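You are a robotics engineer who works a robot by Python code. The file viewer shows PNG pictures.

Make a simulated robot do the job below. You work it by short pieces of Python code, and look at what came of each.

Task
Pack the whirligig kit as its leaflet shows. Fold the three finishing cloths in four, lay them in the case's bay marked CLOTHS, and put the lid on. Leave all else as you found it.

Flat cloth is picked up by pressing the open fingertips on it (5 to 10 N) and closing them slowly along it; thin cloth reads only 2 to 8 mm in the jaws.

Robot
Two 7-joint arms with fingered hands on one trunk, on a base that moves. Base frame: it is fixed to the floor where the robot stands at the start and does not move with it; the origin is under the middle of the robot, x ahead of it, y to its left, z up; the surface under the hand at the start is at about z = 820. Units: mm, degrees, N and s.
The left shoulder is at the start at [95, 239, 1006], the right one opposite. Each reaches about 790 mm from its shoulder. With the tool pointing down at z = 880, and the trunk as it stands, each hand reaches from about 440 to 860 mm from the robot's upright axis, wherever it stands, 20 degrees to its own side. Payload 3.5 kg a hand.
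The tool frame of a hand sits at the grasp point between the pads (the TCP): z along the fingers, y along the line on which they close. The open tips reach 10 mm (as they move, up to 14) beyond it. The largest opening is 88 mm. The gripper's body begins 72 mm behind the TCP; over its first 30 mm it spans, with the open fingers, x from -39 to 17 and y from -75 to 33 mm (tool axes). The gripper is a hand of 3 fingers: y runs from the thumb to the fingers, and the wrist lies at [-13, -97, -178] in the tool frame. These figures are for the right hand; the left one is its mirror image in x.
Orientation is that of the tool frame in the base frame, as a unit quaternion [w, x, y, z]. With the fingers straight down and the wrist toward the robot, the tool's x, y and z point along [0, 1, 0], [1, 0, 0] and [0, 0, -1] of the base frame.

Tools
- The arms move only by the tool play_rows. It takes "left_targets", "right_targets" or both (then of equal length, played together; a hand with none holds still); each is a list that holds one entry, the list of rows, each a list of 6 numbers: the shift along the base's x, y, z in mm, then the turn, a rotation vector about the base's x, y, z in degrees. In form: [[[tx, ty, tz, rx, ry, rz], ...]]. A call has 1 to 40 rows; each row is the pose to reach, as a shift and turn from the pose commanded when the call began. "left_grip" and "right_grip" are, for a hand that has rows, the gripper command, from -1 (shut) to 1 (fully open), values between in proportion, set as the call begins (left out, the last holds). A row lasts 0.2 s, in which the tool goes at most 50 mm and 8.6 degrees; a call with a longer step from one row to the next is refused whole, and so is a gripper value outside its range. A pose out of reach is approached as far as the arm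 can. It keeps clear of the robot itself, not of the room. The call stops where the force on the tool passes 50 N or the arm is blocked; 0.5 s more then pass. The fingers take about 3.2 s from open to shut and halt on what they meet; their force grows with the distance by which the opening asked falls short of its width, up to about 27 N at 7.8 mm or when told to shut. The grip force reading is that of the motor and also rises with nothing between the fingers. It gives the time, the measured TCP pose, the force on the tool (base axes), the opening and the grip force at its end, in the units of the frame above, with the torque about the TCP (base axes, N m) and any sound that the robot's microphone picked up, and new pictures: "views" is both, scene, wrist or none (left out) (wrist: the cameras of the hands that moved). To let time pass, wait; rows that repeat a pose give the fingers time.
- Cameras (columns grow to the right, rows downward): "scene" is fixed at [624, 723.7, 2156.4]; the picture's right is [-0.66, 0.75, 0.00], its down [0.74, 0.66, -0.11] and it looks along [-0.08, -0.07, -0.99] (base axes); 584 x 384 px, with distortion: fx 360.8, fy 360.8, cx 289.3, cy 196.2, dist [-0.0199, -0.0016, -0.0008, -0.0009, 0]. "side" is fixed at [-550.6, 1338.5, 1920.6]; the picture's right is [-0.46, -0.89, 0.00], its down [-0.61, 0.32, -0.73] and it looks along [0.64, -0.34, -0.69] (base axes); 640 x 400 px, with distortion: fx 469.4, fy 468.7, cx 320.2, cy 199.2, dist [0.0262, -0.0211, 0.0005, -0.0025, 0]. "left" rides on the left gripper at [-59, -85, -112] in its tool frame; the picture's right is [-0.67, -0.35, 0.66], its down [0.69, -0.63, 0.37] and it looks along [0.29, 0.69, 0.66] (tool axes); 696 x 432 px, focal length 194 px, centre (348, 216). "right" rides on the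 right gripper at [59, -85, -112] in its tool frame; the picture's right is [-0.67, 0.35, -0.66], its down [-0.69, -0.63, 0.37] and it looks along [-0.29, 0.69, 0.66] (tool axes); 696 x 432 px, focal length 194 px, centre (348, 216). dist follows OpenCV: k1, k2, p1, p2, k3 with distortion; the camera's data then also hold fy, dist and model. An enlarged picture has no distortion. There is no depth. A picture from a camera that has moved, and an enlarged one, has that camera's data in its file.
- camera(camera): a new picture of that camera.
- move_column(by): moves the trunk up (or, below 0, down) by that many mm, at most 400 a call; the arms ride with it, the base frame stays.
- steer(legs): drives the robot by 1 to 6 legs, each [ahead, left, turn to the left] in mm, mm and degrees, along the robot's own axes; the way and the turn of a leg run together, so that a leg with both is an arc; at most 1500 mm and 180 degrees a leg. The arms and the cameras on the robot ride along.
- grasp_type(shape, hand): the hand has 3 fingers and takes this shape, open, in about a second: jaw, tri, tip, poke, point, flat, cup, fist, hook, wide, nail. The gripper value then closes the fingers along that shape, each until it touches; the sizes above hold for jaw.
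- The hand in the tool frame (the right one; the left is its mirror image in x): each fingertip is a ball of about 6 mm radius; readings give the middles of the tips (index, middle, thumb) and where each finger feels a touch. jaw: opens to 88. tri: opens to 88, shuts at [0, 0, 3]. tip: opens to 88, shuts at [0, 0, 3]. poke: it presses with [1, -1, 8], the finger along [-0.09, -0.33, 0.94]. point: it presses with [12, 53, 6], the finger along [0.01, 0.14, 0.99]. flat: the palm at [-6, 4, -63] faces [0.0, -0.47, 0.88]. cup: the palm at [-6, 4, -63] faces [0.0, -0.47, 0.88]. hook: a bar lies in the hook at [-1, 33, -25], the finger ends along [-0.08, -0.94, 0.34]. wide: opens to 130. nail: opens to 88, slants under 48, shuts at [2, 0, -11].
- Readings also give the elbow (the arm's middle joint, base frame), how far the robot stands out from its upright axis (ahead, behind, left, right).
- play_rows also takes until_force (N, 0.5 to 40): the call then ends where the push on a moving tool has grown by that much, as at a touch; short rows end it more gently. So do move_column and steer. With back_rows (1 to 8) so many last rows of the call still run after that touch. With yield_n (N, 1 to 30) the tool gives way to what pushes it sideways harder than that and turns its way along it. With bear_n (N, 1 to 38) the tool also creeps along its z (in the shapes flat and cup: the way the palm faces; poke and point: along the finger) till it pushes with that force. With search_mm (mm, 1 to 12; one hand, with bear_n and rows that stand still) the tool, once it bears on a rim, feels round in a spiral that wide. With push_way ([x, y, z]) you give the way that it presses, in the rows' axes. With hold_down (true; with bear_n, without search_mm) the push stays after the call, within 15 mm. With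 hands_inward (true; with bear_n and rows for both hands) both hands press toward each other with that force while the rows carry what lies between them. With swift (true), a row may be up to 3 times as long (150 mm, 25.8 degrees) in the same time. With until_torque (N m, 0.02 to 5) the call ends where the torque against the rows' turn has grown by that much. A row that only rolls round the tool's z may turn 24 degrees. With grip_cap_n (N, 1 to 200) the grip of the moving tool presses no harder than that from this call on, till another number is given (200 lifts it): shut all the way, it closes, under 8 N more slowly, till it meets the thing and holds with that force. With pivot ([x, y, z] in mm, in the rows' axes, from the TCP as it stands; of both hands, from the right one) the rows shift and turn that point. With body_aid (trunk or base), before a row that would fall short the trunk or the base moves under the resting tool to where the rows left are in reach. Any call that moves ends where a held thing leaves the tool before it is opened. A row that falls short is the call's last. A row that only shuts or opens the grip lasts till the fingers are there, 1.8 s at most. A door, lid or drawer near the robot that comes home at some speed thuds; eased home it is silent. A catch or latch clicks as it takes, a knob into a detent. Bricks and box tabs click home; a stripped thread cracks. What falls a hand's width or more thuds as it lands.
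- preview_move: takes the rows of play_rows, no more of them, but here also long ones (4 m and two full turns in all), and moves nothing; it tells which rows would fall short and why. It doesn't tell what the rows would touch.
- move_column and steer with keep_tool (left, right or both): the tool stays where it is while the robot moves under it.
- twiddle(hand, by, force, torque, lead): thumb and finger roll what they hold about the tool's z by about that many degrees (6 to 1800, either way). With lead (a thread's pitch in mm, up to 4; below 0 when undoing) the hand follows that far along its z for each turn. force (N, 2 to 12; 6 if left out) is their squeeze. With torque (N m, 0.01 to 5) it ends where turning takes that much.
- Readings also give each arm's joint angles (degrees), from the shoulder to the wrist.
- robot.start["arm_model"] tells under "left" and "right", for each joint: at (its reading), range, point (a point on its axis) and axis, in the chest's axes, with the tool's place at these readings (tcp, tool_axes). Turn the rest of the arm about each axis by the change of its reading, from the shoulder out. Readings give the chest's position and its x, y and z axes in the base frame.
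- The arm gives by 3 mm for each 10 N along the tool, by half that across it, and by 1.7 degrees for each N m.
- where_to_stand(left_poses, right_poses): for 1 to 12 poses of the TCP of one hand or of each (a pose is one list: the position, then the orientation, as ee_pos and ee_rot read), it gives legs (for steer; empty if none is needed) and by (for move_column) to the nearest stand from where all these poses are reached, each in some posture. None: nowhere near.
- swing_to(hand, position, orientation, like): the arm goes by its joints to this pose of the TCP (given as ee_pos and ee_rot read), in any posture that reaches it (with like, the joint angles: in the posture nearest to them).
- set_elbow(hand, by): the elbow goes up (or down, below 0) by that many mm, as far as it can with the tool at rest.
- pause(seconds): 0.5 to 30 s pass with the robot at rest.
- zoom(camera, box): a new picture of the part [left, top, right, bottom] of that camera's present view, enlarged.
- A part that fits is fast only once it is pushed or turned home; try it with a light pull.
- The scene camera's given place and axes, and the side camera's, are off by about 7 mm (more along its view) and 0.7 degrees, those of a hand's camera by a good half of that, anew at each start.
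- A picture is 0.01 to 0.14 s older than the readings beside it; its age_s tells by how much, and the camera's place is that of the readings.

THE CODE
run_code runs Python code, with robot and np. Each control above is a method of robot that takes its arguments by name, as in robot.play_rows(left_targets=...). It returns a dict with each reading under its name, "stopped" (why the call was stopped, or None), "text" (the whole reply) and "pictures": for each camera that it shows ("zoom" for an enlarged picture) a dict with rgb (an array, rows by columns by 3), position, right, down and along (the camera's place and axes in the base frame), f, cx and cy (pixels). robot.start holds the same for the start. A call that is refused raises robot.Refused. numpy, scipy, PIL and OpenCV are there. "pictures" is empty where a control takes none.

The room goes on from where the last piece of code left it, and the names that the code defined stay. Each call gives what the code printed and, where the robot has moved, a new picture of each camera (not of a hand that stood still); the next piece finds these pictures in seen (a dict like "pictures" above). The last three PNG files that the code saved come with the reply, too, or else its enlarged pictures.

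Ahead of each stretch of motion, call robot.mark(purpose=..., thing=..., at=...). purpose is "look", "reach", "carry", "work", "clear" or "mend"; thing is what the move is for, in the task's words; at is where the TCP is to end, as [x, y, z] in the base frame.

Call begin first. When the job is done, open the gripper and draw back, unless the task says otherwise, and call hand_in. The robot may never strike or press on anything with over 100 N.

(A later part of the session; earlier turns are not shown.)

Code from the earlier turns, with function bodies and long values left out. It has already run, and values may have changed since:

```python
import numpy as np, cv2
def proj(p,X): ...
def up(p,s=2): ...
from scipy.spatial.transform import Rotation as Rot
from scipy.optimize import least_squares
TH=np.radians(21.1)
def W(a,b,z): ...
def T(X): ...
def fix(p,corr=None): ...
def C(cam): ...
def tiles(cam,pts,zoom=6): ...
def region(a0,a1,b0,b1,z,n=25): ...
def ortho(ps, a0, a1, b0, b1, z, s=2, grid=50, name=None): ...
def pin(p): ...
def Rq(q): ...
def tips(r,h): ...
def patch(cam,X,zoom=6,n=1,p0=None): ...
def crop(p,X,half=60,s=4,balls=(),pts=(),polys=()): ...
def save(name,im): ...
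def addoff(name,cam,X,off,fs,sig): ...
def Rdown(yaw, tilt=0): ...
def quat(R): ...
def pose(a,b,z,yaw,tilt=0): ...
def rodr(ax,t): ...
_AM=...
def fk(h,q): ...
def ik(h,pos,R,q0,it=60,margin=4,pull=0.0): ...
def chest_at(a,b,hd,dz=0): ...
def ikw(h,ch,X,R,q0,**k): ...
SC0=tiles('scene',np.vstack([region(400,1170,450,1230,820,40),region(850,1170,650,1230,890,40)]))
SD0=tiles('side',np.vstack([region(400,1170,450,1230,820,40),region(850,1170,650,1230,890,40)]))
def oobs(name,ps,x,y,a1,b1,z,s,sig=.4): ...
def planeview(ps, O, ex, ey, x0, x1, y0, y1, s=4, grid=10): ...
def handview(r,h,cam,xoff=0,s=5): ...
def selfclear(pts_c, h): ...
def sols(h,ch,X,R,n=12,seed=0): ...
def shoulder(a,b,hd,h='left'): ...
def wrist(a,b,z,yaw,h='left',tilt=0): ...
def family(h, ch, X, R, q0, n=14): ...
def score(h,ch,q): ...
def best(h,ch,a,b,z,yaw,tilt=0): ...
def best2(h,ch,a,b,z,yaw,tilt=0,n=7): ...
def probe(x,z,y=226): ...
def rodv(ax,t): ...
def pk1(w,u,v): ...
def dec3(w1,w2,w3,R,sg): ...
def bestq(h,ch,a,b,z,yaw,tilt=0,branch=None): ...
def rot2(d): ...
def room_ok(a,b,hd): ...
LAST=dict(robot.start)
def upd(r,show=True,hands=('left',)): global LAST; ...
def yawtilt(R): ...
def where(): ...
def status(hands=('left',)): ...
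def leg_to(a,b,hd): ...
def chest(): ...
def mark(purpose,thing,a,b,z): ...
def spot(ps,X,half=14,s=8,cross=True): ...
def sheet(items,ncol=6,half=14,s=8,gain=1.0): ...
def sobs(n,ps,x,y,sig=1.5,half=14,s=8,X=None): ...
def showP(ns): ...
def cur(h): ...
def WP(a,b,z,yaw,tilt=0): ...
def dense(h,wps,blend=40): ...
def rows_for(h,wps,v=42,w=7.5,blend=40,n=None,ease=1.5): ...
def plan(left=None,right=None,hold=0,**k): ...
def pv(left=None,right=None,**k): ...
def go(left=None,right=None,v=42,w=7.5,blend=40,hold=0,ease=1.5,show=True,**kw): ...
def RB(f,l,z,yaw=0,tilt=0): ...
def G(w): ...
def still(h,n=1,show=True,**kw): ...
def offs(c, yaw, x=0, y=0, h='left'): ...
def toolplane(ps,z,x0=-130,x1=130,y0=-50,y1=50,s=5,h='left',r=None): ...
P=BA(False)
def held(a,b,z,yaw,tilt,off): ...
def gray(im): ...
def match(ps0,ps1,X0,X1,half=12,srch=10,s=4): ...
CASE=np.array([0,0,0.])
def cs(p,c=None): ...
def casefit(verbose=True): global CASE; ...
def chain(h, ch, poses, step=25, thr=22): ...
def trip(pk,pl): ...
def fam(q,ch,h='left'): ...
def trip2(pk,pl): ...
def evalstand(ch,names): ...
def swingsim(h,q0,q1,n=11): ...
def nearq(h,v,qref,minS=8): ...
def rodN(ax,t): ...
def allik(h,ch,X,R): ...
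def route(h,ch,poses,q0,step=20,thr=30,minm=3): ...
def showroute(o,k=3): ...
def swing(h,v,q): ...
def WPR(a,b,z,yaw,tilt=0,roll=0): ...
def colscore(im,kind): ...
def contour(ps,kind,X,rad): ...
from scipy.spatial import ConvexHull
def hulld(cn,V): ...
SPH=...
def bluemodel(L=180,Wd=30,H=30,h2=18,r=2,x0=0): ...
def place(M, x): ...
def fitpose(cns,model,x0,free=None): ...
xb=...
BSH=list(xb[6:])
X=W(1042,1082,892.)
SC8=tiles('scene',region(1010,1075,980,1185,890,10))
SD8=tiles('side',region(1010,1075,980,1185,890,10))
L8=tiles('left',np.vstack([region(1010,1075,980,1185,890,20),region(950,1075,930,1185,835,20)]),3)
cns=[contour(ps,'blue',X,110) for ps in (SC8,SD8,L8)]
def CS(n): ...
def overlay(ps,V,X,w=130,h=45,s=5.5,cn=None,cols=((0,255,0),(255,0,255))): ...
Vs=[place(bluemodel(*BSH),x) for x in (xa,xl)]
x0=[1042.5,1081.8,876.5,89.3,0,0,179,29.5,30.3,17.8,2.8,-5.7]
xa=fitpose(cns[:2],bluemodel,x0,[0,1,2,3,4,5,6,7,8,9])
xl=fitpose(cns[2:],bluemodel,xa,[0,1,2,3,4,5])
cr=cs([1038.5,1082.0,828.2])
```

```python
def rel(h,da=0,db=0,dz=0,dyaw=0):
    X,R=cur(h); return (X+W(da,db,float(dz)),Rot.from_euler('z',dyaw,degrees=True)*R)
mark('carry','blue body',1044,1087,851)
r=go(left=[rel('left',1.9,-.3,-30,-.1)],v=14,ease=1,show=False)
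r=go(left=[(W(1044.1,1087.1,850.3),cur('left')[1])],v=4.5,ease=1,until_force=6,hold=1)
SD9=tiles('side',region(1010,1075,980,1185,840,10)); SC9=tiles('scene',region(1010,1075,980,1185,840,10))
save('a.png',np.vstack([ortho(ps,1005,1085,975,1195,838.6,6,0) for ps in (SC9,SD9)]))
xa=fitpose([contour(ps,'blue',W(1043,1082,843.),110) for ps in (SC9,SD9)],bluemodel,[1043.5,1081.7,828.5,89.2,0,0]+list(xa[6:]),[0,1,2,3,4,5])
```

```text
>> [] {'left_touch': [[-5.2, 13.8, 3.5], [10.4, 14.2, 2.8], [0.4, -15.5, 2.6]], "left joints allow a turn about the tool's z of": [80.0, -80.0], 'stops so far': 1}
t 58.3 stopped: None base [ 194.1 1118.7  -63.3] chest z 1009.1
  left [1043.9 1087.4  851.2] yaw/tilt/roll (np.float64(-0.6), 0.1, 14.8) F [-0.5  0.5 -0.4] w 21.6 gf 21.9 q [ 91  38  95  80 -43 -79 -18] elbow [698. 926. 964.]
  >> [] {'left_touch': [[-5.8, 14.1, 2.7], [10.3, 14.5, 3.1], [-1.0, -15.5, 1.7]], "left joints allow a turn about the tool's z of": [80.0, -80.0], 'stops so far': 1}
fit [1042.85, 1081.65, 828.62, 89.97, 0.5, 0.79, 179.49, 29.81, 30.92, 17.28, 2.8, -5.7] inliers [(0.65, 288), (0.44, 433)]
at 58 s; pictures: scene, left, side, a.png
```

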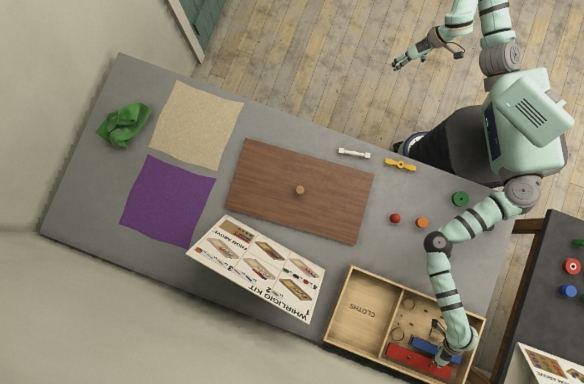

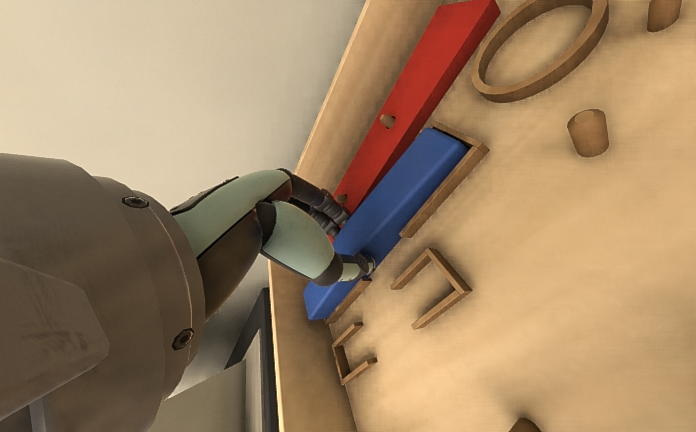

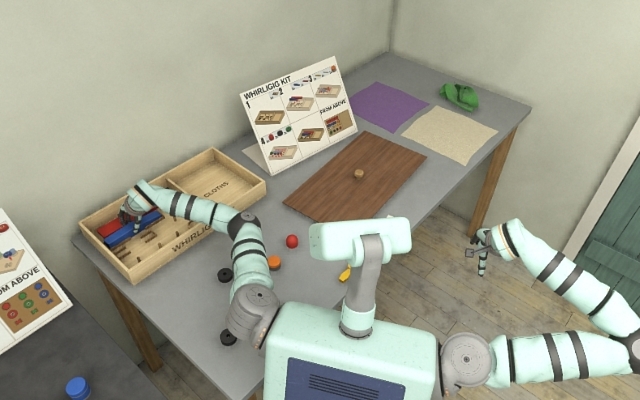

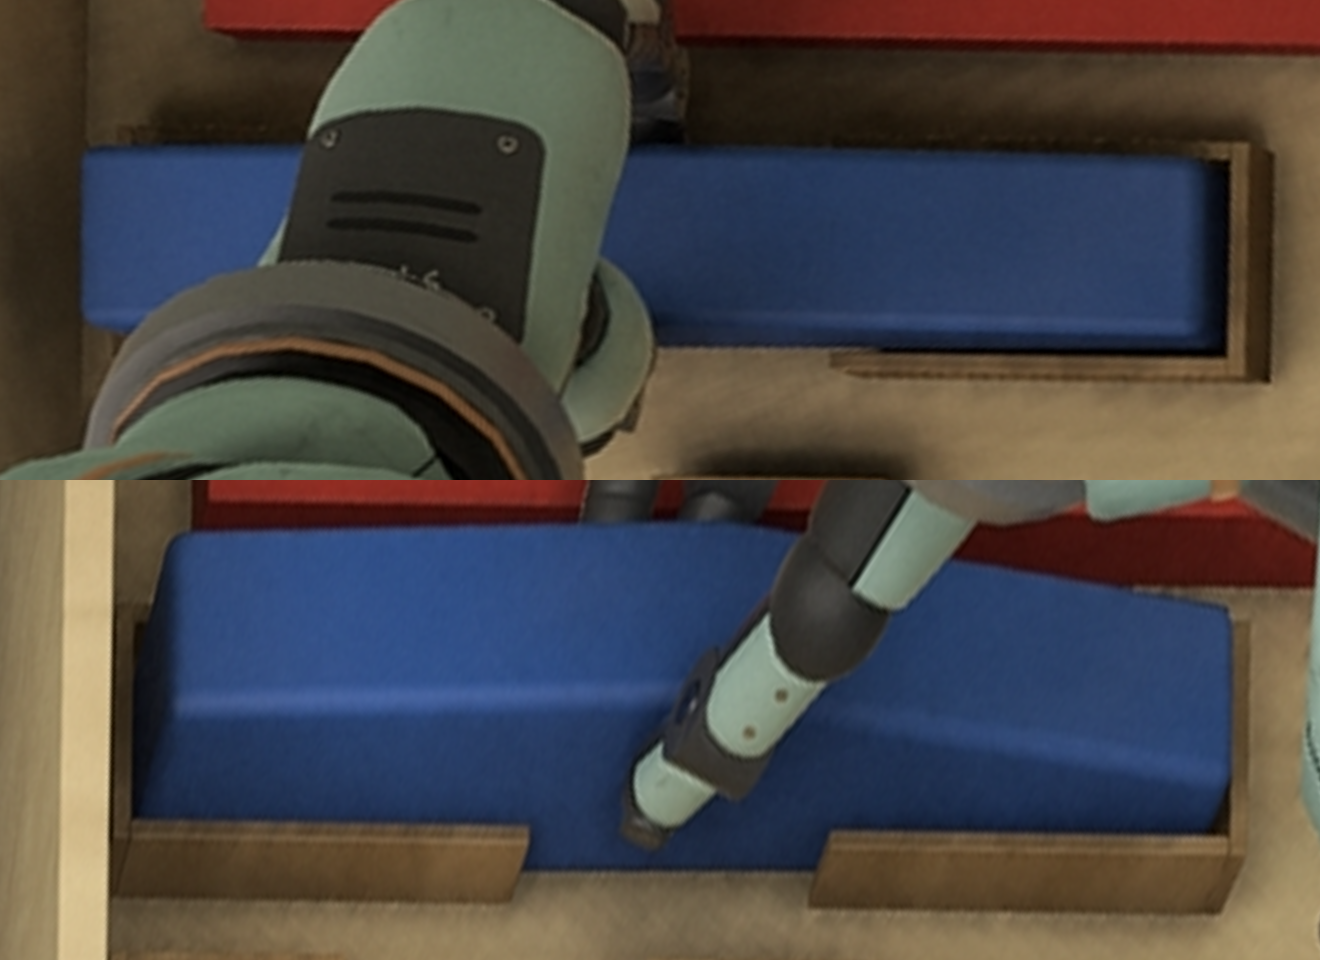

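```python
mark('clear','blue body',1020,1080,1010)
r=still('left',1,left_grip=G(39),show=False)
r=go(left=[WPR(1043,1087,900,-1,0,15),WP(1020,1075,1010,-10)],v=40,left_grip=G(39))
def cyl(D,H,D0=None):
    t=np.radians(np.arange(0,360,10)); D0=D0 or D
    return np.vstack([np.c_[D0/2*np.cos(t),D0/2*np.sin(t),0*t],np.c_[D/2*np.cos(t),D/2*np.sin(t),0*t+H]])
xj=fitpose([contour(ps,'orange',W(630,890,843.),35) for ps in (SC0,SD0)],cyl,[630,890,838,0,0,0,38,9],[0,1,2,6,7])
def dome(D,H,h1):
    t=np.radians(np.arange(0,360,15)); V=[np.c_[D/2*np.cos(t),D/2*np.sin(t),0*t]]
    for e in np.radians(np.arange(0,91,10)): V.append(np.c_[D/2*np.cos(e)*np.cos(t),D/2*np.cos(e)*np.sin(t),0*t+h1+(H-h1)*np.sin(e)])
    return np.vstack(V)
xk=fitpose([contour(ps,'red',W(650,792,838.),35) for ps in (SC0,SD0)],dome,[650,792,820.3,0,0,0,35,38,15],[0,1,6,7,8])
q0=np.array(LAST['left_joint angles'])
for v,qr in [((930,1020,1000,-35),[0,85,30,85,100,-90,40]),((850,980,990,-60),[-10,90,40,100,110,-90,20])]:
    q1,s=nearq('left',v,np.array(qr),10); print(v,q1.round(),s); swingsim('left',q0,q1,9)
for y in (-120,-105,-90,-75):
    print(y,[(o[0],o[1]) for o in chain('left',chest(),[(900,1000,950,-45),(630,890,905,y),(630,890,840,y)]) if fam(o[1],chest())=='-o'])
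p=patch('side',W(640,840,835.)); save('a.png',up(p))
```

```text
>> {'left_mean force': [-1.07, -0.27, -0.55], 'right_mean force': [-0.57, 0.56, 1.49], 'stops so far': 1}
t 61.3 stopped: None base [ 194.1 1118.7  -63.3] chest z 1009.0
  left [1020.  1074.7 1010.2] yaw/tilt/roll (np.float64(-10.4), -0.4, -0.0) F [-1.6 -1.1 -0.1] w 38.6 gf 0.0 q [118  50  86  76 -44 -99 -19] elbow [ 702.  950. 1107.]
  >> [] {"left joints allow a turn about the tool's z of": [70.0, -90.0], 'stops so far': 1}
fit [630.15, 889.61, 837.88, 0.0, 0.0, 0.0, 38.6, 8.67] inliers [(1.0, 147), (1.0, 111)]
fit [649.67, 793.72, 820.3, 0.0, 0.0, 0.0, 35.06, 36.98, 18.69] inliers [(1.0, 115), (0.87, 183)]
(930, 1020, 1000, -35) [  -7.   86.   64.   93.  112. -115.   59.] 48.586355791013716
  0.0 [1017. 1077. 1014.] lowest 1005 elbow [ 701.  948. 1107.] toolz [-0. -0. -1.]
  0.1 [1045. 1125. 1001.] lowest 987 elbow [ 730.  973. 1048.] toolz [ 0.1 -0.1 -1. ]
  0.2 [1063. 1170. 1016.] lowest 996 elbow [ 748. 1014.  998.] toolz [ 0.3 -0.1 -1. ]
  0.4 [1070. 1195. 1050.] lowest 1024 elbow [ 757. 1063.  963.] toolz [ 0.5 -0.1 -0.9]
  0.5 [1064. 1191. 1088.] lowest 1059 elbow [ 758. 1117.  943.] toolz [ 0.6 -0.1 -0.8]
  0.6 [1049. 1156. 1111.] lowest 1080 elbow [ 752. 1169.  940.] toolz [ 0.6 -0.1 -0.8]
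  0.8 [1022. 1104. 1104.] lowest 1076 elbow [ 743. 1214.  951.] toolz [ 0.5 -0.2 -0.9]
  0.9 [ 984. 1053. 1064.] lowest 1043 elbow [ 733. 1248.  973.] toolz [ 0.3 -0.1 -1. ]
  1.0 [ 930. 1020. 1000.] lowest 991 elbow [ 725. 1269. 1001.] toolz [ 0. -0. -1.]
(850, 980, 990, -60) [ -14.   84.   68.  105.  124. -108.   45.] 40.18820162062286
  0.0 [1017. 1077. 1014.] lowest 1005 elbow [ 701.  948. 1107.] toolz [-0. -0. -1.]
  0.1 [1047. 1130. 1001.] lowest 985 elbow [ 730.  973. 1044.] toolz [ 0.2 -0.1 -1. ]
  0.2 [1064. 1180. 1022.] lowest 999 elbow [ 748. 1015.  991.] toolz [ 0.4 -0.1 -0.9]
  0.4 [1065. 1205. 1068.] lowest 1039 elbow [ 756. 1068.  953.] toolz [ 0.6 -0.1 -0.8]
  0.5 [1052. 1190. 1117.] lowest 1084 elbow [ 755. 1125.  933.] toolz [ 0.7 -0.1 -0.7]
  0.6 [1025. 1138. 1143.] lowest 1109 elbow [ 748. 1180.  931.] toolz [ 0.7 -0.2 -0.7]
  0.8 [ 984. 1067. 1127.] lowest 1096 elbow [ 738. 1227.  944.] toolz [ 0.6 -0.2 -0.8]
  0.9 [ 926. 1007. 1069.] lowest 1047 elbow [ 726. 1263.  970.] toolz [ 0.3 -0.2 -0.9]
  1.0 [850. 980. 990.] lowest 981 elbow [ 717. 1284. 1001.] toolz [ 0.  0. -1.]
-120 [(25, array([   2.,   76.,   57.,  103.,  110., -117.,   54.])), (10, array([ 142.,  136., -106.,  106.,  110.,  -86.,   42.])), (9, array([ 72., 138., -67., 106., 128., -50.,  23.]))]
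-105 [(16, array([   7.,   74.,   56.,  103.,  111., -123.,   56.])), (8, array([ 133.,  135., -102.,  106.,  112.,  -81.,   40.])), (6, array([ 58., 141., -61., 105., 137., -42.,  15.]))]
-90 [(6, array([  21.,   67.,   54.,  104.,  114., -142.,   63.])), (6, array([-51.,  87.,  81., 102., 112., -79.,  42.]))]
-75 []
at 61 s; pictures: scene, left, side, a.png
```

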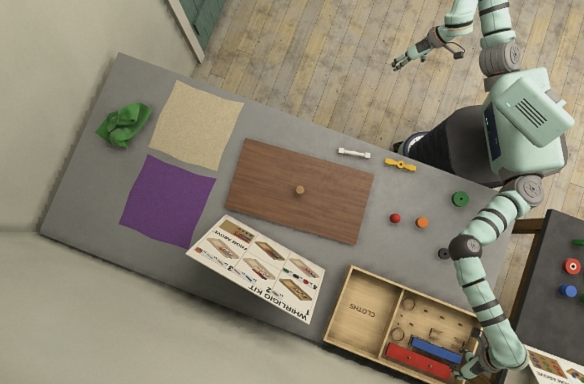

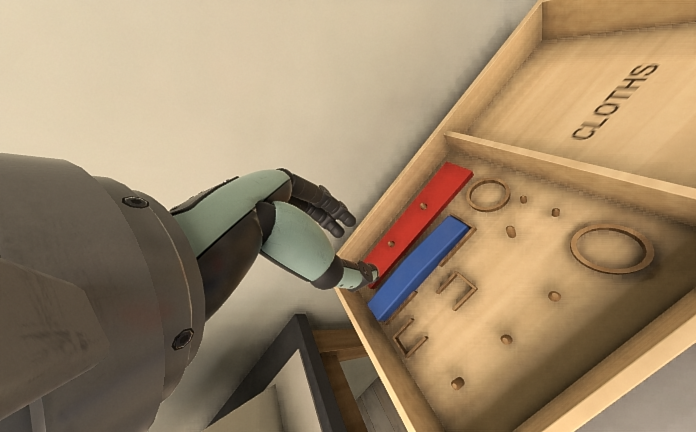

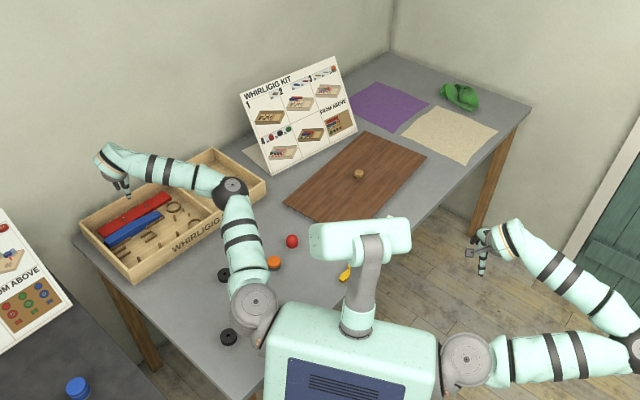

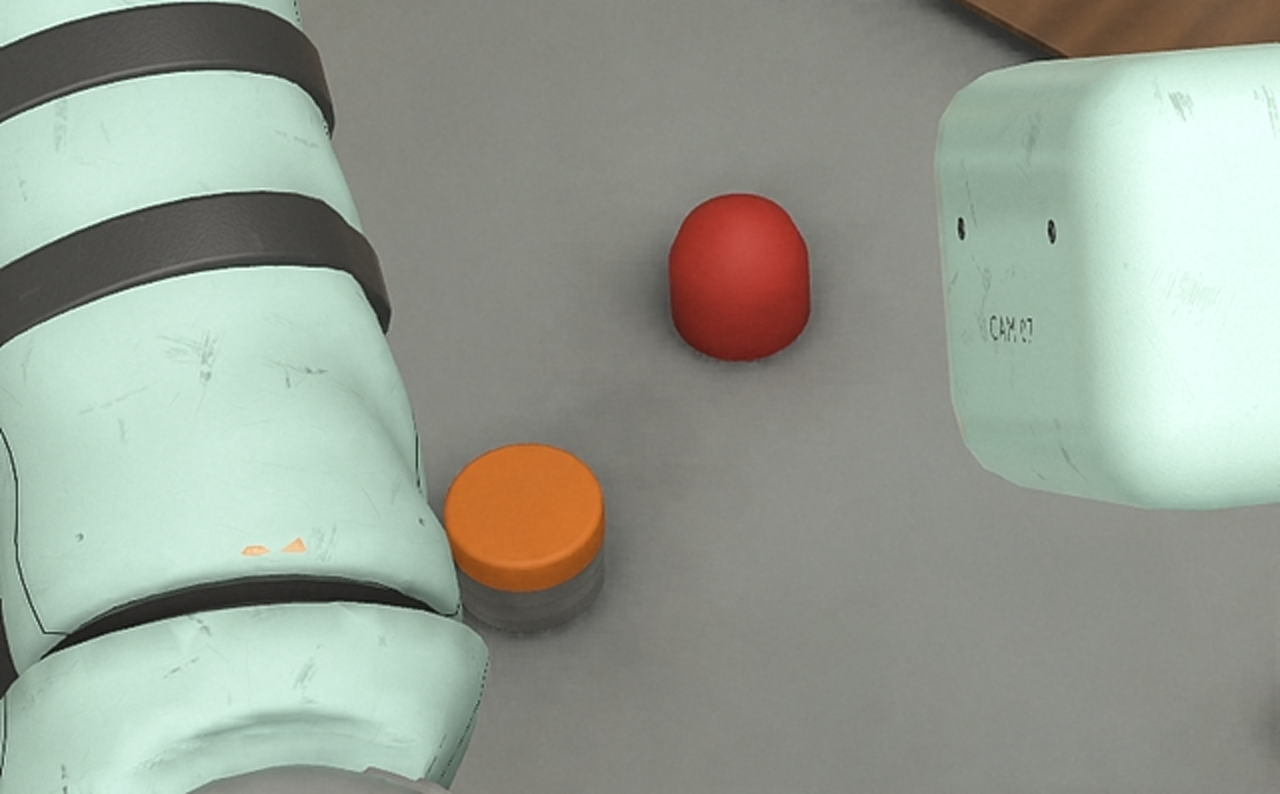

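```python
pp=T(P['propb']); d=T(P['prL']-P['prR']); pryaw=np.degrees(np.arctan2(d[1],d[0]))-90-180; print(pp,pryaw)
gp=offs(pp,pryaw,-1.3,0)
v=(900,1000,1000,-45); q1,s=nearq('left',v,np.array([-15,88,65,95,115,-105,50]),10); print(q1)
showroute(route('left',chest(),[v,(680,860,940,-130),(gp[0],gp[1],900,pryaw),(gp[0],gp[1],834,pryaw)],q1),4)
mark('reach','yellow propeller',gp[0],gp[1],834)
r=swing('left',v,q1)
wps=[WP(680,860,940,-130),WP(gp[0]+10,gp[1]+5,900,pryaw),WP(gp[0],gp[1],868,pryaw)]
pv(left=wps+[WP(gp[0],gp[1],834,pryaw)]);
```

```text
[451.8 746.1 838.5] -175.109496096144
[ -14.6   86.7   68.    97.4  117.  -109.2   52.2]
   [ 900. 1000. 1000.  -45.] [ -15.   87.   68.   97.  117. -109.   52.] [ 719. 1278. 1012.]
   [858. 973. 989. -61.] [ -11.   85.   64.  103.  123. -107.   42.] [ 721. 1276. 1001.]
   [816. 947. 977. -77.] [  -3.   84.   57.  107.  130. -107.   34.] [ 727. 1264.  988.]
   [774. 920. 966. -94.] [   7.   83.   47.  110.  136. -108.   26.] [ 736. 1242.  975.]
   [ 732.  893.  954. -110.] [  21.   81.   34.  112.  142. -111.   20.] [ 746. 1209.  961.]
   [ 690.  867.  943. -126.] [  35.   77.   20.  113.  147. -116.   15.] [ 754. 1165.  946.]
   [ 623.  832.  930. -141.] [  51.   67.    6.  117.  148. -121.   18.] [ 752. 1097.  922.]
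   [ 547.  794.  917. -156.] [  63.   53.   -6.  117.  148. -128.   21.] [ 726. 1011.  896.]
   [ 471.  757.  903. -171.] [  71.   36.  -15.  112.  148. -136.   22.] [671. 934. 878.]
   [ 452.  747.  834. -175.] [  64.   32.  -20.  111.  136. -131.   10.] [651. 946. 835.]
   [ 452.  747.  834. -175.] [  64.   32.  -20.  111.  136. -131.   10.] [651. 946. 835.]
  lowest elbow 835
t 64.8 stopped: None base [ 194.1 1118.7  -63.3] chest z 1009.8
  left [ 900.2 1000.2  999.3] yaw/tilt/roll (np.float64(-44.9), -0.1, -0.1) F [-0.   0.2 -0.4] w 38.6 gf 0.1 q [ -15   87   68   98  117 -110   53] elbow [ 719. 1281. 1013.]
21 rows: every row is in reach
at 65 s; pictures: scene, left, side
```

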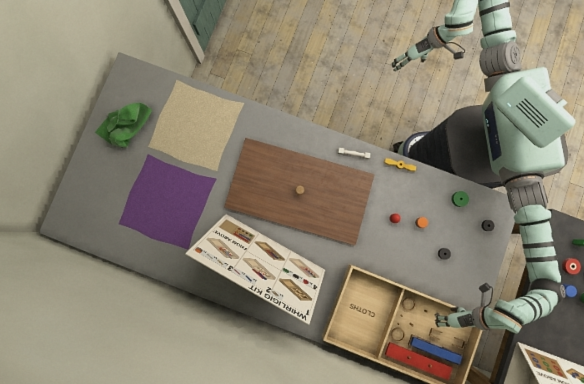

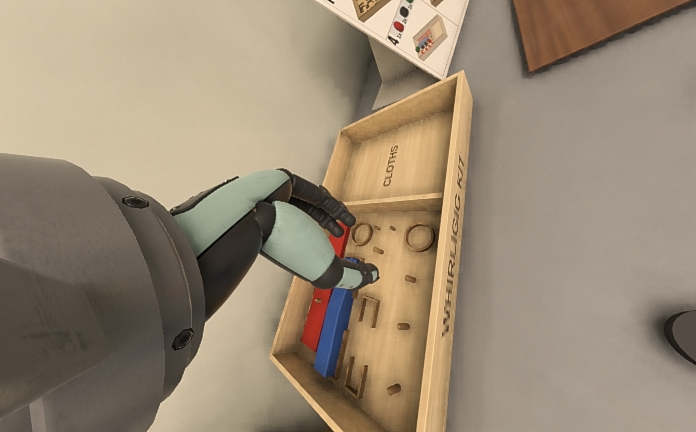

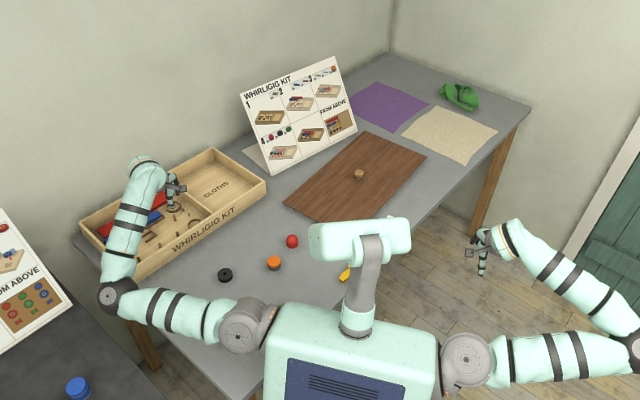

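```python
def listfam(v,h='left',k=3,cond=lambda q:q[5]<0,ch=None,ms=0):
    m=_AM[h]; Q,S,E=allik(h,ch or chest(),W(*v[:3]),Rdown(*v[3:])); mg=np.minimum(Q-m['rng'][:,0],m['rng'][:,1]-Q).min(1); print(v)
    for q_,s_,e_ in [x for x in zip(Q,mg,E) if x[1]>ms and cond(x[0])][::k]: print('  ',q_.round().astype(int),round(s_),T(e_).round().astype(int))
listfam((452,747,834,-175)); listfam((460,750,960,-175)); listfam((680,860,980,-130)); listfam((473,568,833,-170))
```

```text
(452, 747, 834, -175)
   [  61   20  -11  110  149 -159   30] 5 [602 935 805]
   [  64   32  -20  111  136 -131   10] 28 [650 947 836]
   [  69   43  -31  111  133 -112   -2] 31 [689 957 880]
   [ 77  52 -44 111 133 -94 -13] 31 [715 964 933]
   [ 89  60 -61 112 136 -79 -23] 28 [728 968 993]
   [104  64 -82 112 142 -64 -35] 22 [ 724  967 1055]
   [ 121   63 -104  112  153  -52  -50] 11 [ 706  961 1114]
   [ 150   47 -144  111 -157  -43  -98] 3 [ 613  934 1217]
(460, 750, 960, -175)
   [  80   31  -12  106  163 -152   37] 1 [647 894 908]
   [  83   42  -22  106  153 -128   17] 11 [685 916 945]
   [  89   52  -35  107  151 -110    2] 13 [710 940 991]
   [ 99  61 -51 107 153 -95 -11] 11 [ 723  961 1044]
   [114  67 -71 108 158 -83 -24] 6 [ 720  980 1101]
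   [ 161   58 -137  107 -164  -63  -71] 0 [ 628 1000 1251]
   [ 166  -19  145  107  -39 -147  -89] 2 [ 310  887 1174]
(680, 860, 980, -130)
   [  53   65   20  110  163 -147   42] 1 [ 751 1089  921]
   [  48   76   15  110  155 -125   22] 9 [ 759 1133  959]
   [  42   88   11  110  153 -108    8] 11 [ 758 1169 1004]
   [ 35  99   9 109 156 -94  -5] 8 [ 747 1194 1055]
   [ 166   20  131  112  -79 -109 -105] 4 [ 488  930 1270]
   [ 156   12  122  113  -62 -128  -99] 14 [ 477  885 1230]
   [ 145    7  111  113  -36 -153  -83] 11 [ 476  849 1180]
(473, 568, 833, -170)
   [ 123  -17  116   55  -13 -133  -68] 6 [ 408  809 1026]
   [ 115  -19   98   56   10 -144  -55] 4 [409 809 995]
   [ 107  -19   80   56   35 -155  -40] 4 [418 811 966]
   [  89   -7   30   55   93 -163   -9] 1 [480 825 908]
   [  87   -1   16   55  100 -153  -11] 11 [508 830 901]
   [  86    6    2   55  106 -142  -14] 22 [535 836 902]
   [  86   13  -11   55  113 -131  -18] 33 [562 842 911]
   [  88   19  -25   55  120 -120  -23] 42 [586 846 926]
   [  91   25  -39   55  127 -110  -28] 37 [605 850 947]
   [  96   30  -53   55  136 -100  -33] 28 [619 853 973]
   [102  33 -68  56 146 -91 -40] 18 [ 625  854 1002]
   [109  35 -83  56 157 -83 -47] 7 [ 624  854 1033]
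   [ 128   29 -129   55 -158  -73  -73] 6 [ 578  843 1107]
   [ 132   24 -143   55 -140  -74  -81] 4 [ 553  837 1120]
   [ 129  -13  133   55  -33 -121  -78] 10 [ 414  809 1055]
at 65 s; pictures: none, as the robot has not moved
```

```python
for v in [(760,950,950,-85),(630,890,900,-120),(630,890,843,-120),(630,890,843,-105)]: listfam(v,k=2,cond=lambda q:q[5]<0 and q[4]>0)
showroute(route('left',chest(),[(900,1000,1000,-45),(650,900,910,-115),(630,890,843,-115)],LAST['left_joint angles']),4)
```

```text
(760, 950, 950, -85)
   [  30   60   49  121  157 -163   74] 1 [ 729 1170  870]
   [  21   66   50  120  142 -140   56] 22 [ 729 1206  891]
   [  12   71   52  120  136 -125   45] 24 [ 727 1239  916]
   [   1   76   56  119  132 -112   37] 25 [ 721 1267  947]
   [ -12   81   62  119  131 -100   30] 25 [ 713 1289  981]
   [-28  84  70 118 130 -88  24] 26 [ 703 1306 1018]
   [-48  86  82 118 131 -78  17] 18 [ 691 1316 1058]
   [ 169  142 -120  122  128 -103   29] 1 [ 697 1280  973]
   [ 153  139 -111  123  129  -91   22] 8 [ 689 1299 1010]
   [ 135  136 -100  123  131  -81   16] 11 [ 680 1310 1048]
   [115 136 -87 123 134 -71   9] 11 [ 667 1315 1087]
   [ 97 137 -75 123 140 -61   1] 10 [ 653 1312 1124]
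   [ 80 140 -65 123 147 -53  -9] 7 [ 637 1303 1159]
   [ 66 144 -58 122 157 -47 -20] 3 [ 621 1288 1191]
(630, 890, 900, -120)
   [  38   50   29  133  155 -150   57] 9 [ 710 1112  830]
   [  33   58   28  132  144 -132   42] 12 [ 724 1146  855]
   [  28   66   27  132  138 -117   32] 12 [ 734 1177  886]
   [  22   74   27  132  135 -104   23] 12 [ 740 1203  921]
   [ 14  81  28 131 134 -92  16] 13 [ 741 1224  960]
   [  4  89  33 131 133 -81   9] 13 [ 738 1240 1001]
   [-14  96  46 130 134 -71   1] 14 [ 730 1250 1043]
   [-54 101  78 128 136 -60  -8] 12 [ 718 1253 1089]
   [ 150  124 -124  135  131  -68   -3] 9 [ 719 1253 1061]
   [111 121 -88 135 137 -58 -11] 9 [ 710 1253 1101]
   [ 75 124 -55 135 145 -50 -21] 9 [ 696 1249 1136]
   [ 53 130 -38 134 155 -44 -33] 9 [ 678 1239 1171]
(630, 890, 843, -120)
   [  32   38   30  135  152 -160   55] 4 [ 664 1116  776]
   [  27   46   27  134  137 -138   38] 10 [ 684 1149  798]
   [  23   54   25  134  130 -122   28] 10 [ 702 1179  827]
   [  18   62   23  134  126 -108   21] 10 [ 716 1205  861]
   [ 13  70  23 134 124 -95  15] 10 [ 726 1226  900]
   [  8  79  23 133 123 -83   9] 11 [ 732 1240  942]
   [  0  87  25 133 123 -72   3] 11 [ 734 1249  986]
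   [-13  95  33 132 124 -61  -4] 12 [ 731 1252 1030]
   [-42 101  56 130 126 -50 -12] 14 [ 724 1247 1076]
   [ 140  121 -128  136  121  -53  -11] 8 [ 720 1249 1070]
   [ 93 119 -84 137 129 -44 -19] 7 [ 715 1240 1107]
   [ 53 122 -46 136 139 -36 -29] 8 [ 704 1228 1142]
   [ 32 129 -30 135 154 -29 -45] 9 [ 687 1209 1176]
(630, 890, 843, -105)
   [  30   37   30  140  141 -158   65] 4 [ 658 1121  770]
   [  26   45   28  140  128 -137   50] 4 [ 679 1155  793]
   [  21   53   26  140  121 -121   42] 4 [ 697 1186  822]
   [  16   61   25  139  117 -107   36] 5 [ 711 1212  857]
   [ 11  69  25 139 114 -95  32] 5 [ 722 1234  897]
   [  5  78  26 139 111 -82  27] 5 [ 728 1249  940]
   [ -4  86  29 138 110 -71  23] 6 [ 729 1258  985]
   [-18  94  38 137 109 -59  19] 7 [ 727 1261 1031]
   [-49 100  63 136 108 -47  14] 8 [ 719 1257 1078]
   [ 148  126 -135  141  104  -55   15] 3 [ 715 1262 1048]
   [ 115  122 -105  142  106  -45   12] 2 [ 712 1255 1091]
   [ 74 122 -66 142 111 -35   7] 2 [ 703 1245 1128]
   [ 47 127 -42 141 119 -25  -2] 3 [ 689 1229 1163]
   [ 32 134 -31 140 135 -16 -21] 4 [ 670 1207 1197]
   [ 900. 1000. 1000.  -45.] [ -14.   87.   67.   97.  117. -109.   52.] [ 720. 1278. 1012.]
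   [841. 976. 979. -61.] [ -12.   83.   65.  108.  123. -107.   45.] [ 716. 1285.  991.]
   [782. 953. 958. -78.] [  -6.   80.   59.  116.  128. -106.   38.] [ 718. 1279.  971.]
   [724. 929. 936. -94.] [   3.   77.   50.  123.  133. -106.   32.] [ 725. 1259.  948.]
   [ 665.  906.  915. -111.] [  16.   73.   36.  129.  136. -108.   28.] [ 735. 1222.  922.]
   [ 630.  890.  843. -115.] [  17.   62.   24.  136.  123. -107.   26.] [ 714. 1208.  860.]
   [ 630.  890.  843. -115.] [  17.   62.   24.  136.  123. -107.   26.] [ 714. 1208.  860.]
  lowest elbow 860
at 65 s; pictures: none, as the robot has not moved
```

```python
jy=-122; gj=offs(xj,jy,-1.3,0.3)
mark('reach','orange-capped jar',gj[0],gj[1],843)
wps=[WP(gj[0]+15,gj[1]+5,950,jy+4),WP(gj[0],gj[1],900,jy)]
pv(left=wps+[WP(gj[0],gj[1],843,jy)])
r=go(left=wps,left_grip=G(52))
L9=tiles('left',region(600,680,850,930,840,15),3)
xjl=fitpose([contour(L9,'orange',W(630,890,843.),35)],cyl,xj,[0,1])
save('a.png',overlay(L9,[place(cyl(*xj[6:]),xj)],W(630,890,845.),60,50,6))
```

```text
14 rows: every row is in reach
t 67.9 stopped: None base [ 194.1 1118.8  -63.3] chest z 1009.8
  left [628.5 889.3 900.3] yaw/tilt/roll (np.float64(-122.2), 0.0, 0.0) F [-0.8  0.2 -1.2] w 51.0 gf 0.2 q [  1  91  35 130 135 -79   5] elbow [ 737. 1242. 1013.]
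  >> [] {"left joints allow a turn about the tool's z of": [40.0, -40.0], 'stops so far': 1}
fit [630.81, 889.26, 837.88, 0.0, 0.0, 0.0, 38.6, 8.67] inliers [(0.9, 175)]
at 68 s; pictures: scene, left, side, a.png
```

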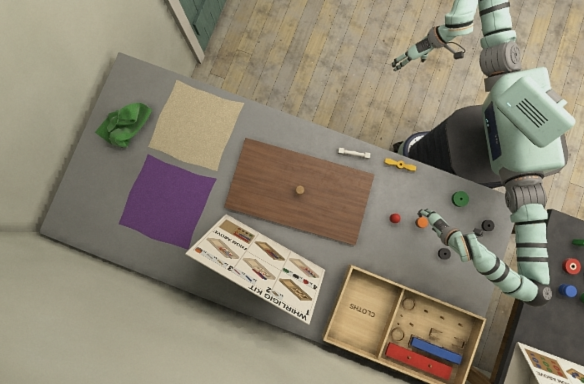

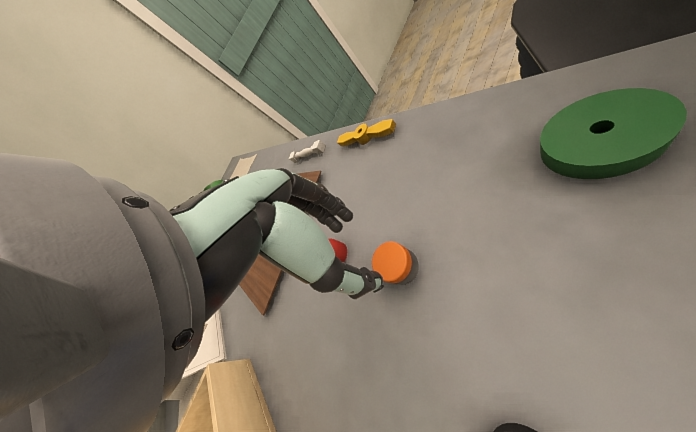

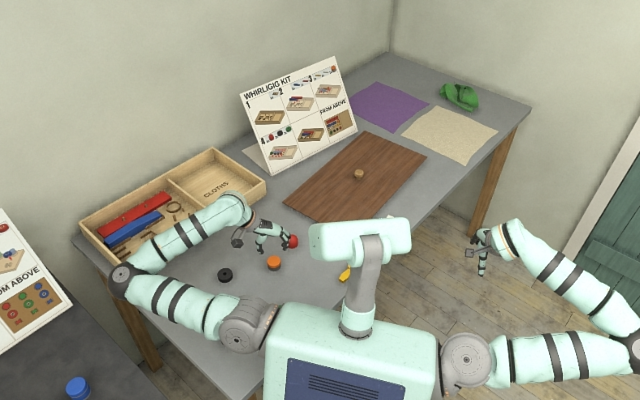

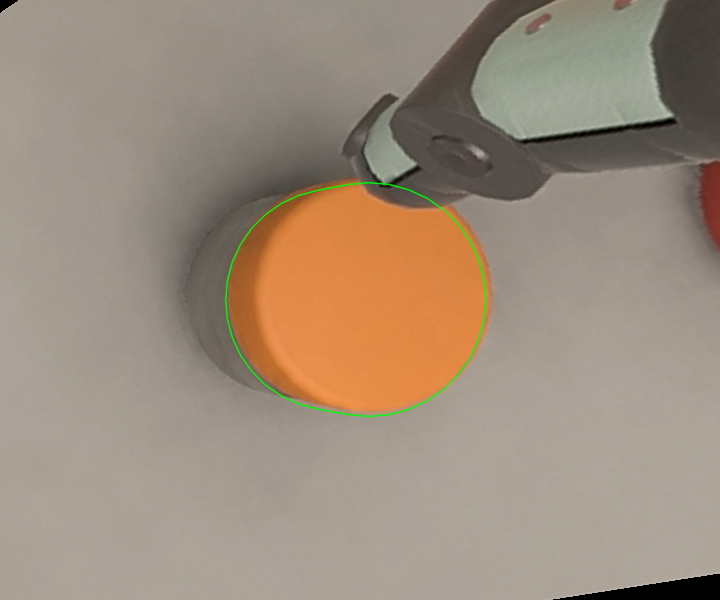

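```python
def brief(r,h='left'): print('   touch',r.get(h+'_touch'),'tips',r[h+'_fingertips'])
_go=go
def go(left=None,right=None,v=42,w=7.5,blend=40,hold=0,ease=1.5,show=True,**kw):
    a=plan(left,right,hold=hold,v=v,w=w,blend=blend,ease=ease); r=robot.play_rows(**a,**kw)
    upd(r,show,[h for h,x in(('left',left),('right',right)) if x]); news(r); return r
def news(r):
    new={k:v for k,v in r.items() if k not in robot.start and 'joints allow' not in k and 'mean force' not in k and k!='stops so far'}
    if new: print('  >>',new)
def still(h,n=1,show=True,**kw):
    hs=[h] if isinstance(h,str) else h
    r=robot.play_rows(**{x+'_targets':[[[0,0,0,0,0,0]]*n] for x in hs},**kw); upd(r,show,hs); news(r); return r
r=go(left=[WP(gj[0]+.4,gj[1]-.2,842,jy)],v=18)
r=still('left',1,left_grip=-1,grip_cap_n=15)
rj=cs(T(P['ringJ'])); py=-20; g2=offs(rj,py,-1.3,.5)
wps=[WP(gj[0],gj[1],905,jy),WP(800,915,930,-80),WP(g2[0]-10,g2[1],925,py-2),WP(g2[0],g2[1],872,py)]
pv(left=wps+[WP(g2[0],g2[1],850,py)])
mark('carry','orange-capped jar',g2[0],g2[1],850)
r=go(left=wps,v=38,hold=1)
```

```text
t 69.4 stopped: None base [ 194.1 1118.7  -63.3] chest z 1008.9
  left [629.  889.6 842.7] yaw/tilt/roll (np.float64(-121.8), 0.0, -0.1) F [-0.5  0.2 -1.8] w 51.0 gf 0.1 q [  0  87  26 133 124 -73   2] elbow [ 735. 1249.  985.]
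t 71.1 stopped: None base [ 194.1 1118.7  -63.3] chest z 1008.9
  left [629.1 889.7 842.7] yaw/tilt/roll (np.float64(-121.8), 0.0, -0.1) F [-0.6  0.  -1.7] w 31.4 gf 15.4 q [  0  87  26 133 124 -73   2] elbow [ 735. 1249.  985.]
  >> {'left_touch': [[-4.9, 18.5, 4.2], [8.1, 18.5, 2.4], [-0.2, -19.8, 2.6]]}
18 rows: every row is in reach
t 75.8 stopped: None base [ 194.1 1118.7  -63.3] chest z 1008.9
  left [1041.8  940.2  871.5] yaw/tilt/roll (np.float64(-20.0), -0.2, 0.4) F [-2.1 -0.8 -1.3] w 31.1 gf 15.1 q [-31 123  19  64 122 -46  46] elbow [ 730. 1156. 1119.]
  >> {'left_touch': [[-4.7, 17.7, 3.4], [7.7, 16.4, 3.4], [0.0, -19.3, 3.6]]}
at 76 s; pictures: scene, left, side
```

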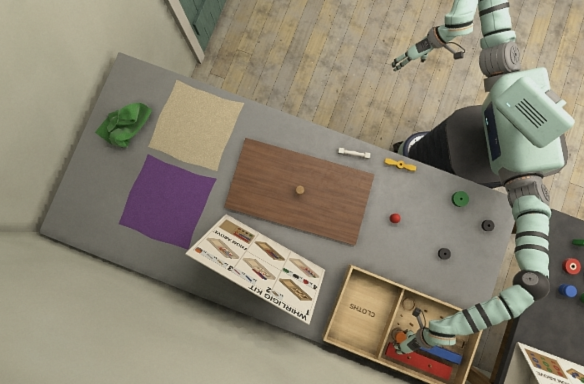

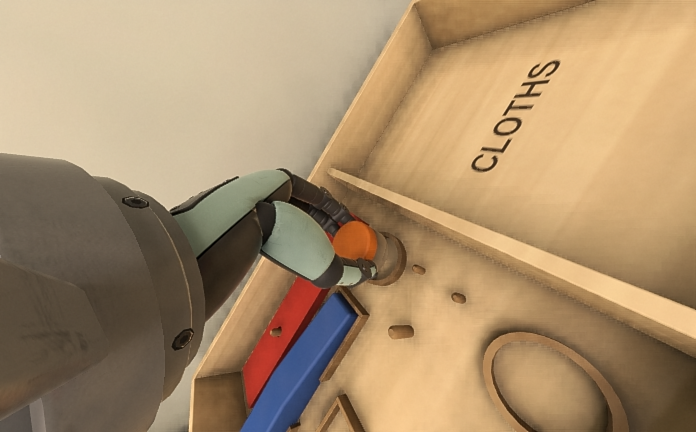

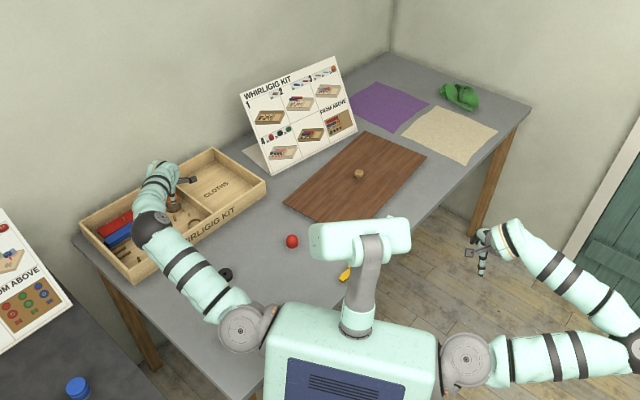

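```python
def circ(c,D,z,n=48):
    t=np.linspace(0,2*np.pi,n,endpoint=False); return W(c[0]+D/2*np.cos(t),c[1]+D/2*np.sin(t),np.full(n,float(z)))
def draw(ps,X,polys,half=40,s=7,gain=1.3):
    o=fix(ps[0])['position']; a,b,z=T(X); im=ortho(ps,a-half,a+half,b-half,b+half,z,s,0); im=np.clip(255*(im/255.)**(1/gain),0,255).astype(np.uint8)
    for V,col in polys:
        V=np.array(V); Hh=T(o+(V-o)*((z-o[2])/(V[:,2]-o[2]))[:,None]); pts=np.stack([(b+half-Hh[:,1])*s,(a+half-Hh[:,0])*s],1)
        for p_ in pts: cv2.circle(im,tuple((p_*16).astype(int)),20,col,-1,cv2.LINE_AA,4)
    return im
def look(X,rad=45,cams=('scene','side','left')):
    a,b,z=T(X); pts=np.vstack([region(a-rad,a+rad,b-rad,b+rad,z+dz,10) for dz in(-15,15)])
    return [tiles(c,pts,6 if c in('scene','side') else 3) for c in cams]
GR,MG,CY=(0,255,0),(255,0,255),(0,255,255)
X=W(rj[0],rj[1],850.); V3=look(X); zb=871.5-22.4
polys=[(circ(rj,40.5,837.4),GR),(circ(rj,46.5,837.4),GR),(circ(rj,38,zb),MG),(circ(rj,38,zb+26.3),CY)]
save('a.png',np.hstack([draw(ps,X,polys,36) for ps in V3]))
save('b.png',np.hstack([draw(ps,W(*T(P['ringJ'])),[(circ(T(P['ringJ']),40.5,837.4),GR),(circ(T(P['ringJ']),46.5,837.4),GR)],30) for ps in (SC0,SD0)]+[draw(ps,W(630,890,835.),[(circ(xj,38,820.3),MG),(circ(xj,38,846.6),CY)],30) for ps in (SD0,)]))
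for sel in ([0],[2],[0,2]): fitpose([contour(V3[i],'orange',W(rj[0],rj[1],871.),30) for i in sel],cyl,[rj[0],rj[1],zb+17.6,0,0,0,37.8,8.5],[0,1])
print(rj)
```

```text
fit [1041.62, 939.61, 866.7, 0.0, 0.0, 0.0, 37.8, 8.5] inliers [(0.52, 102)]
fit [1042.81, 938.38, 866.7, 0.0, 0.0, 0.0, 37.8, 8.5] inliers [(0.24, 503)]
fit [1041.71, 939.31, 866.7, 0.0, 0.0, 0.0, 37.8, 8.5] inliers [(0.52, 102), (0.27, 503)]
[1041.2  941.4  837.2]
at 76 s; pictures: a.png, b.png
```

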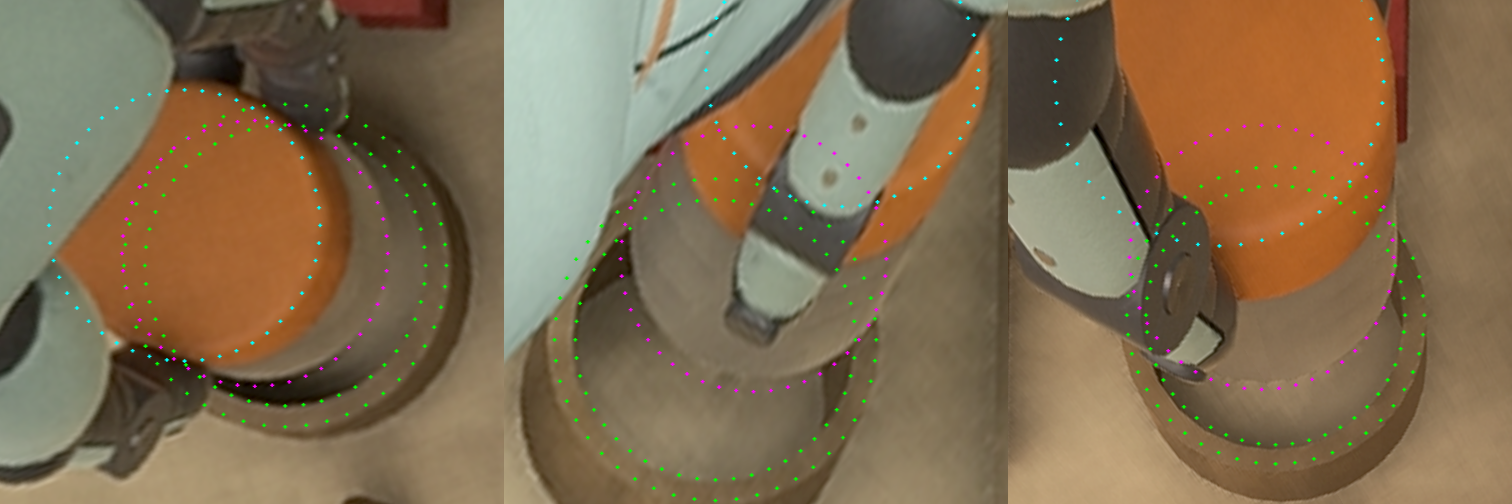

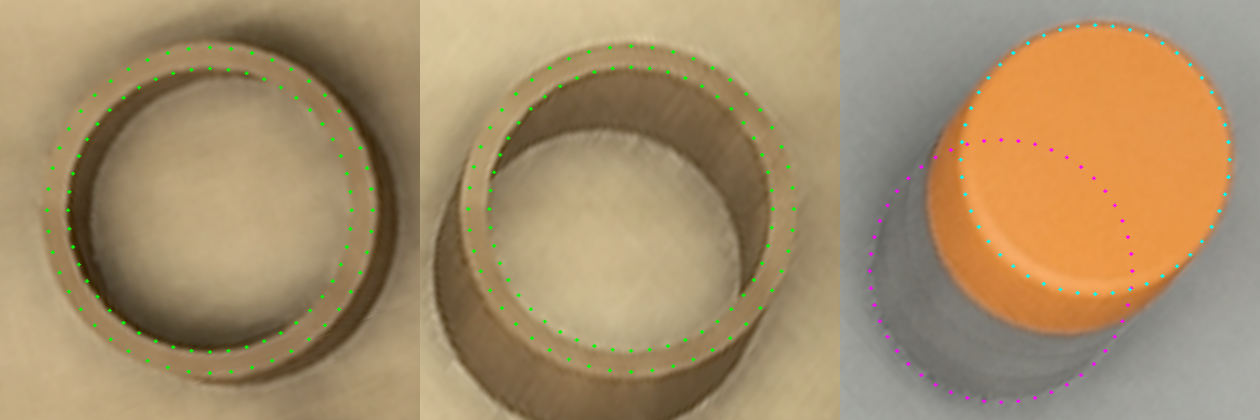

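```python
r=go(left=[rel('left',-.9,1.5,-7),rel('left',-.9,1.5,-22)],v=4.5,blend=2,ease=1,until_force=6,hold=1)
X=W(rj[0],rj[1],840.); V3=look(X)
polys=[(circ(rj,47,837.4),GR),(circ(rj,38,828.2+26.3),CY)]
save('a.png',np.hstack([draw(ps,X,polys,36) for ps in V3]))
```

```text
t 77.5 stopped: None base [ 194.1 1118.7  -63.3] chest z 1008.9
  left [1040.6  942.3  850.6] yaw/tilt/roll (np.float64(-20.0), -0.1, 0.4) F [ 0.9 -0.2  0.1] w 30.8 gf 14.5 q [-34 124  19  65 122 -42  46] elbow [ 731. 1153. 1116.]
  >> {'left_touch': [[-5.1, 18.0, 3.5], [7.5, 18.2, 3.2], [0.8, -19.5, 3.2]]}
at 77 s; pictures: scene, left, side, a.png
```

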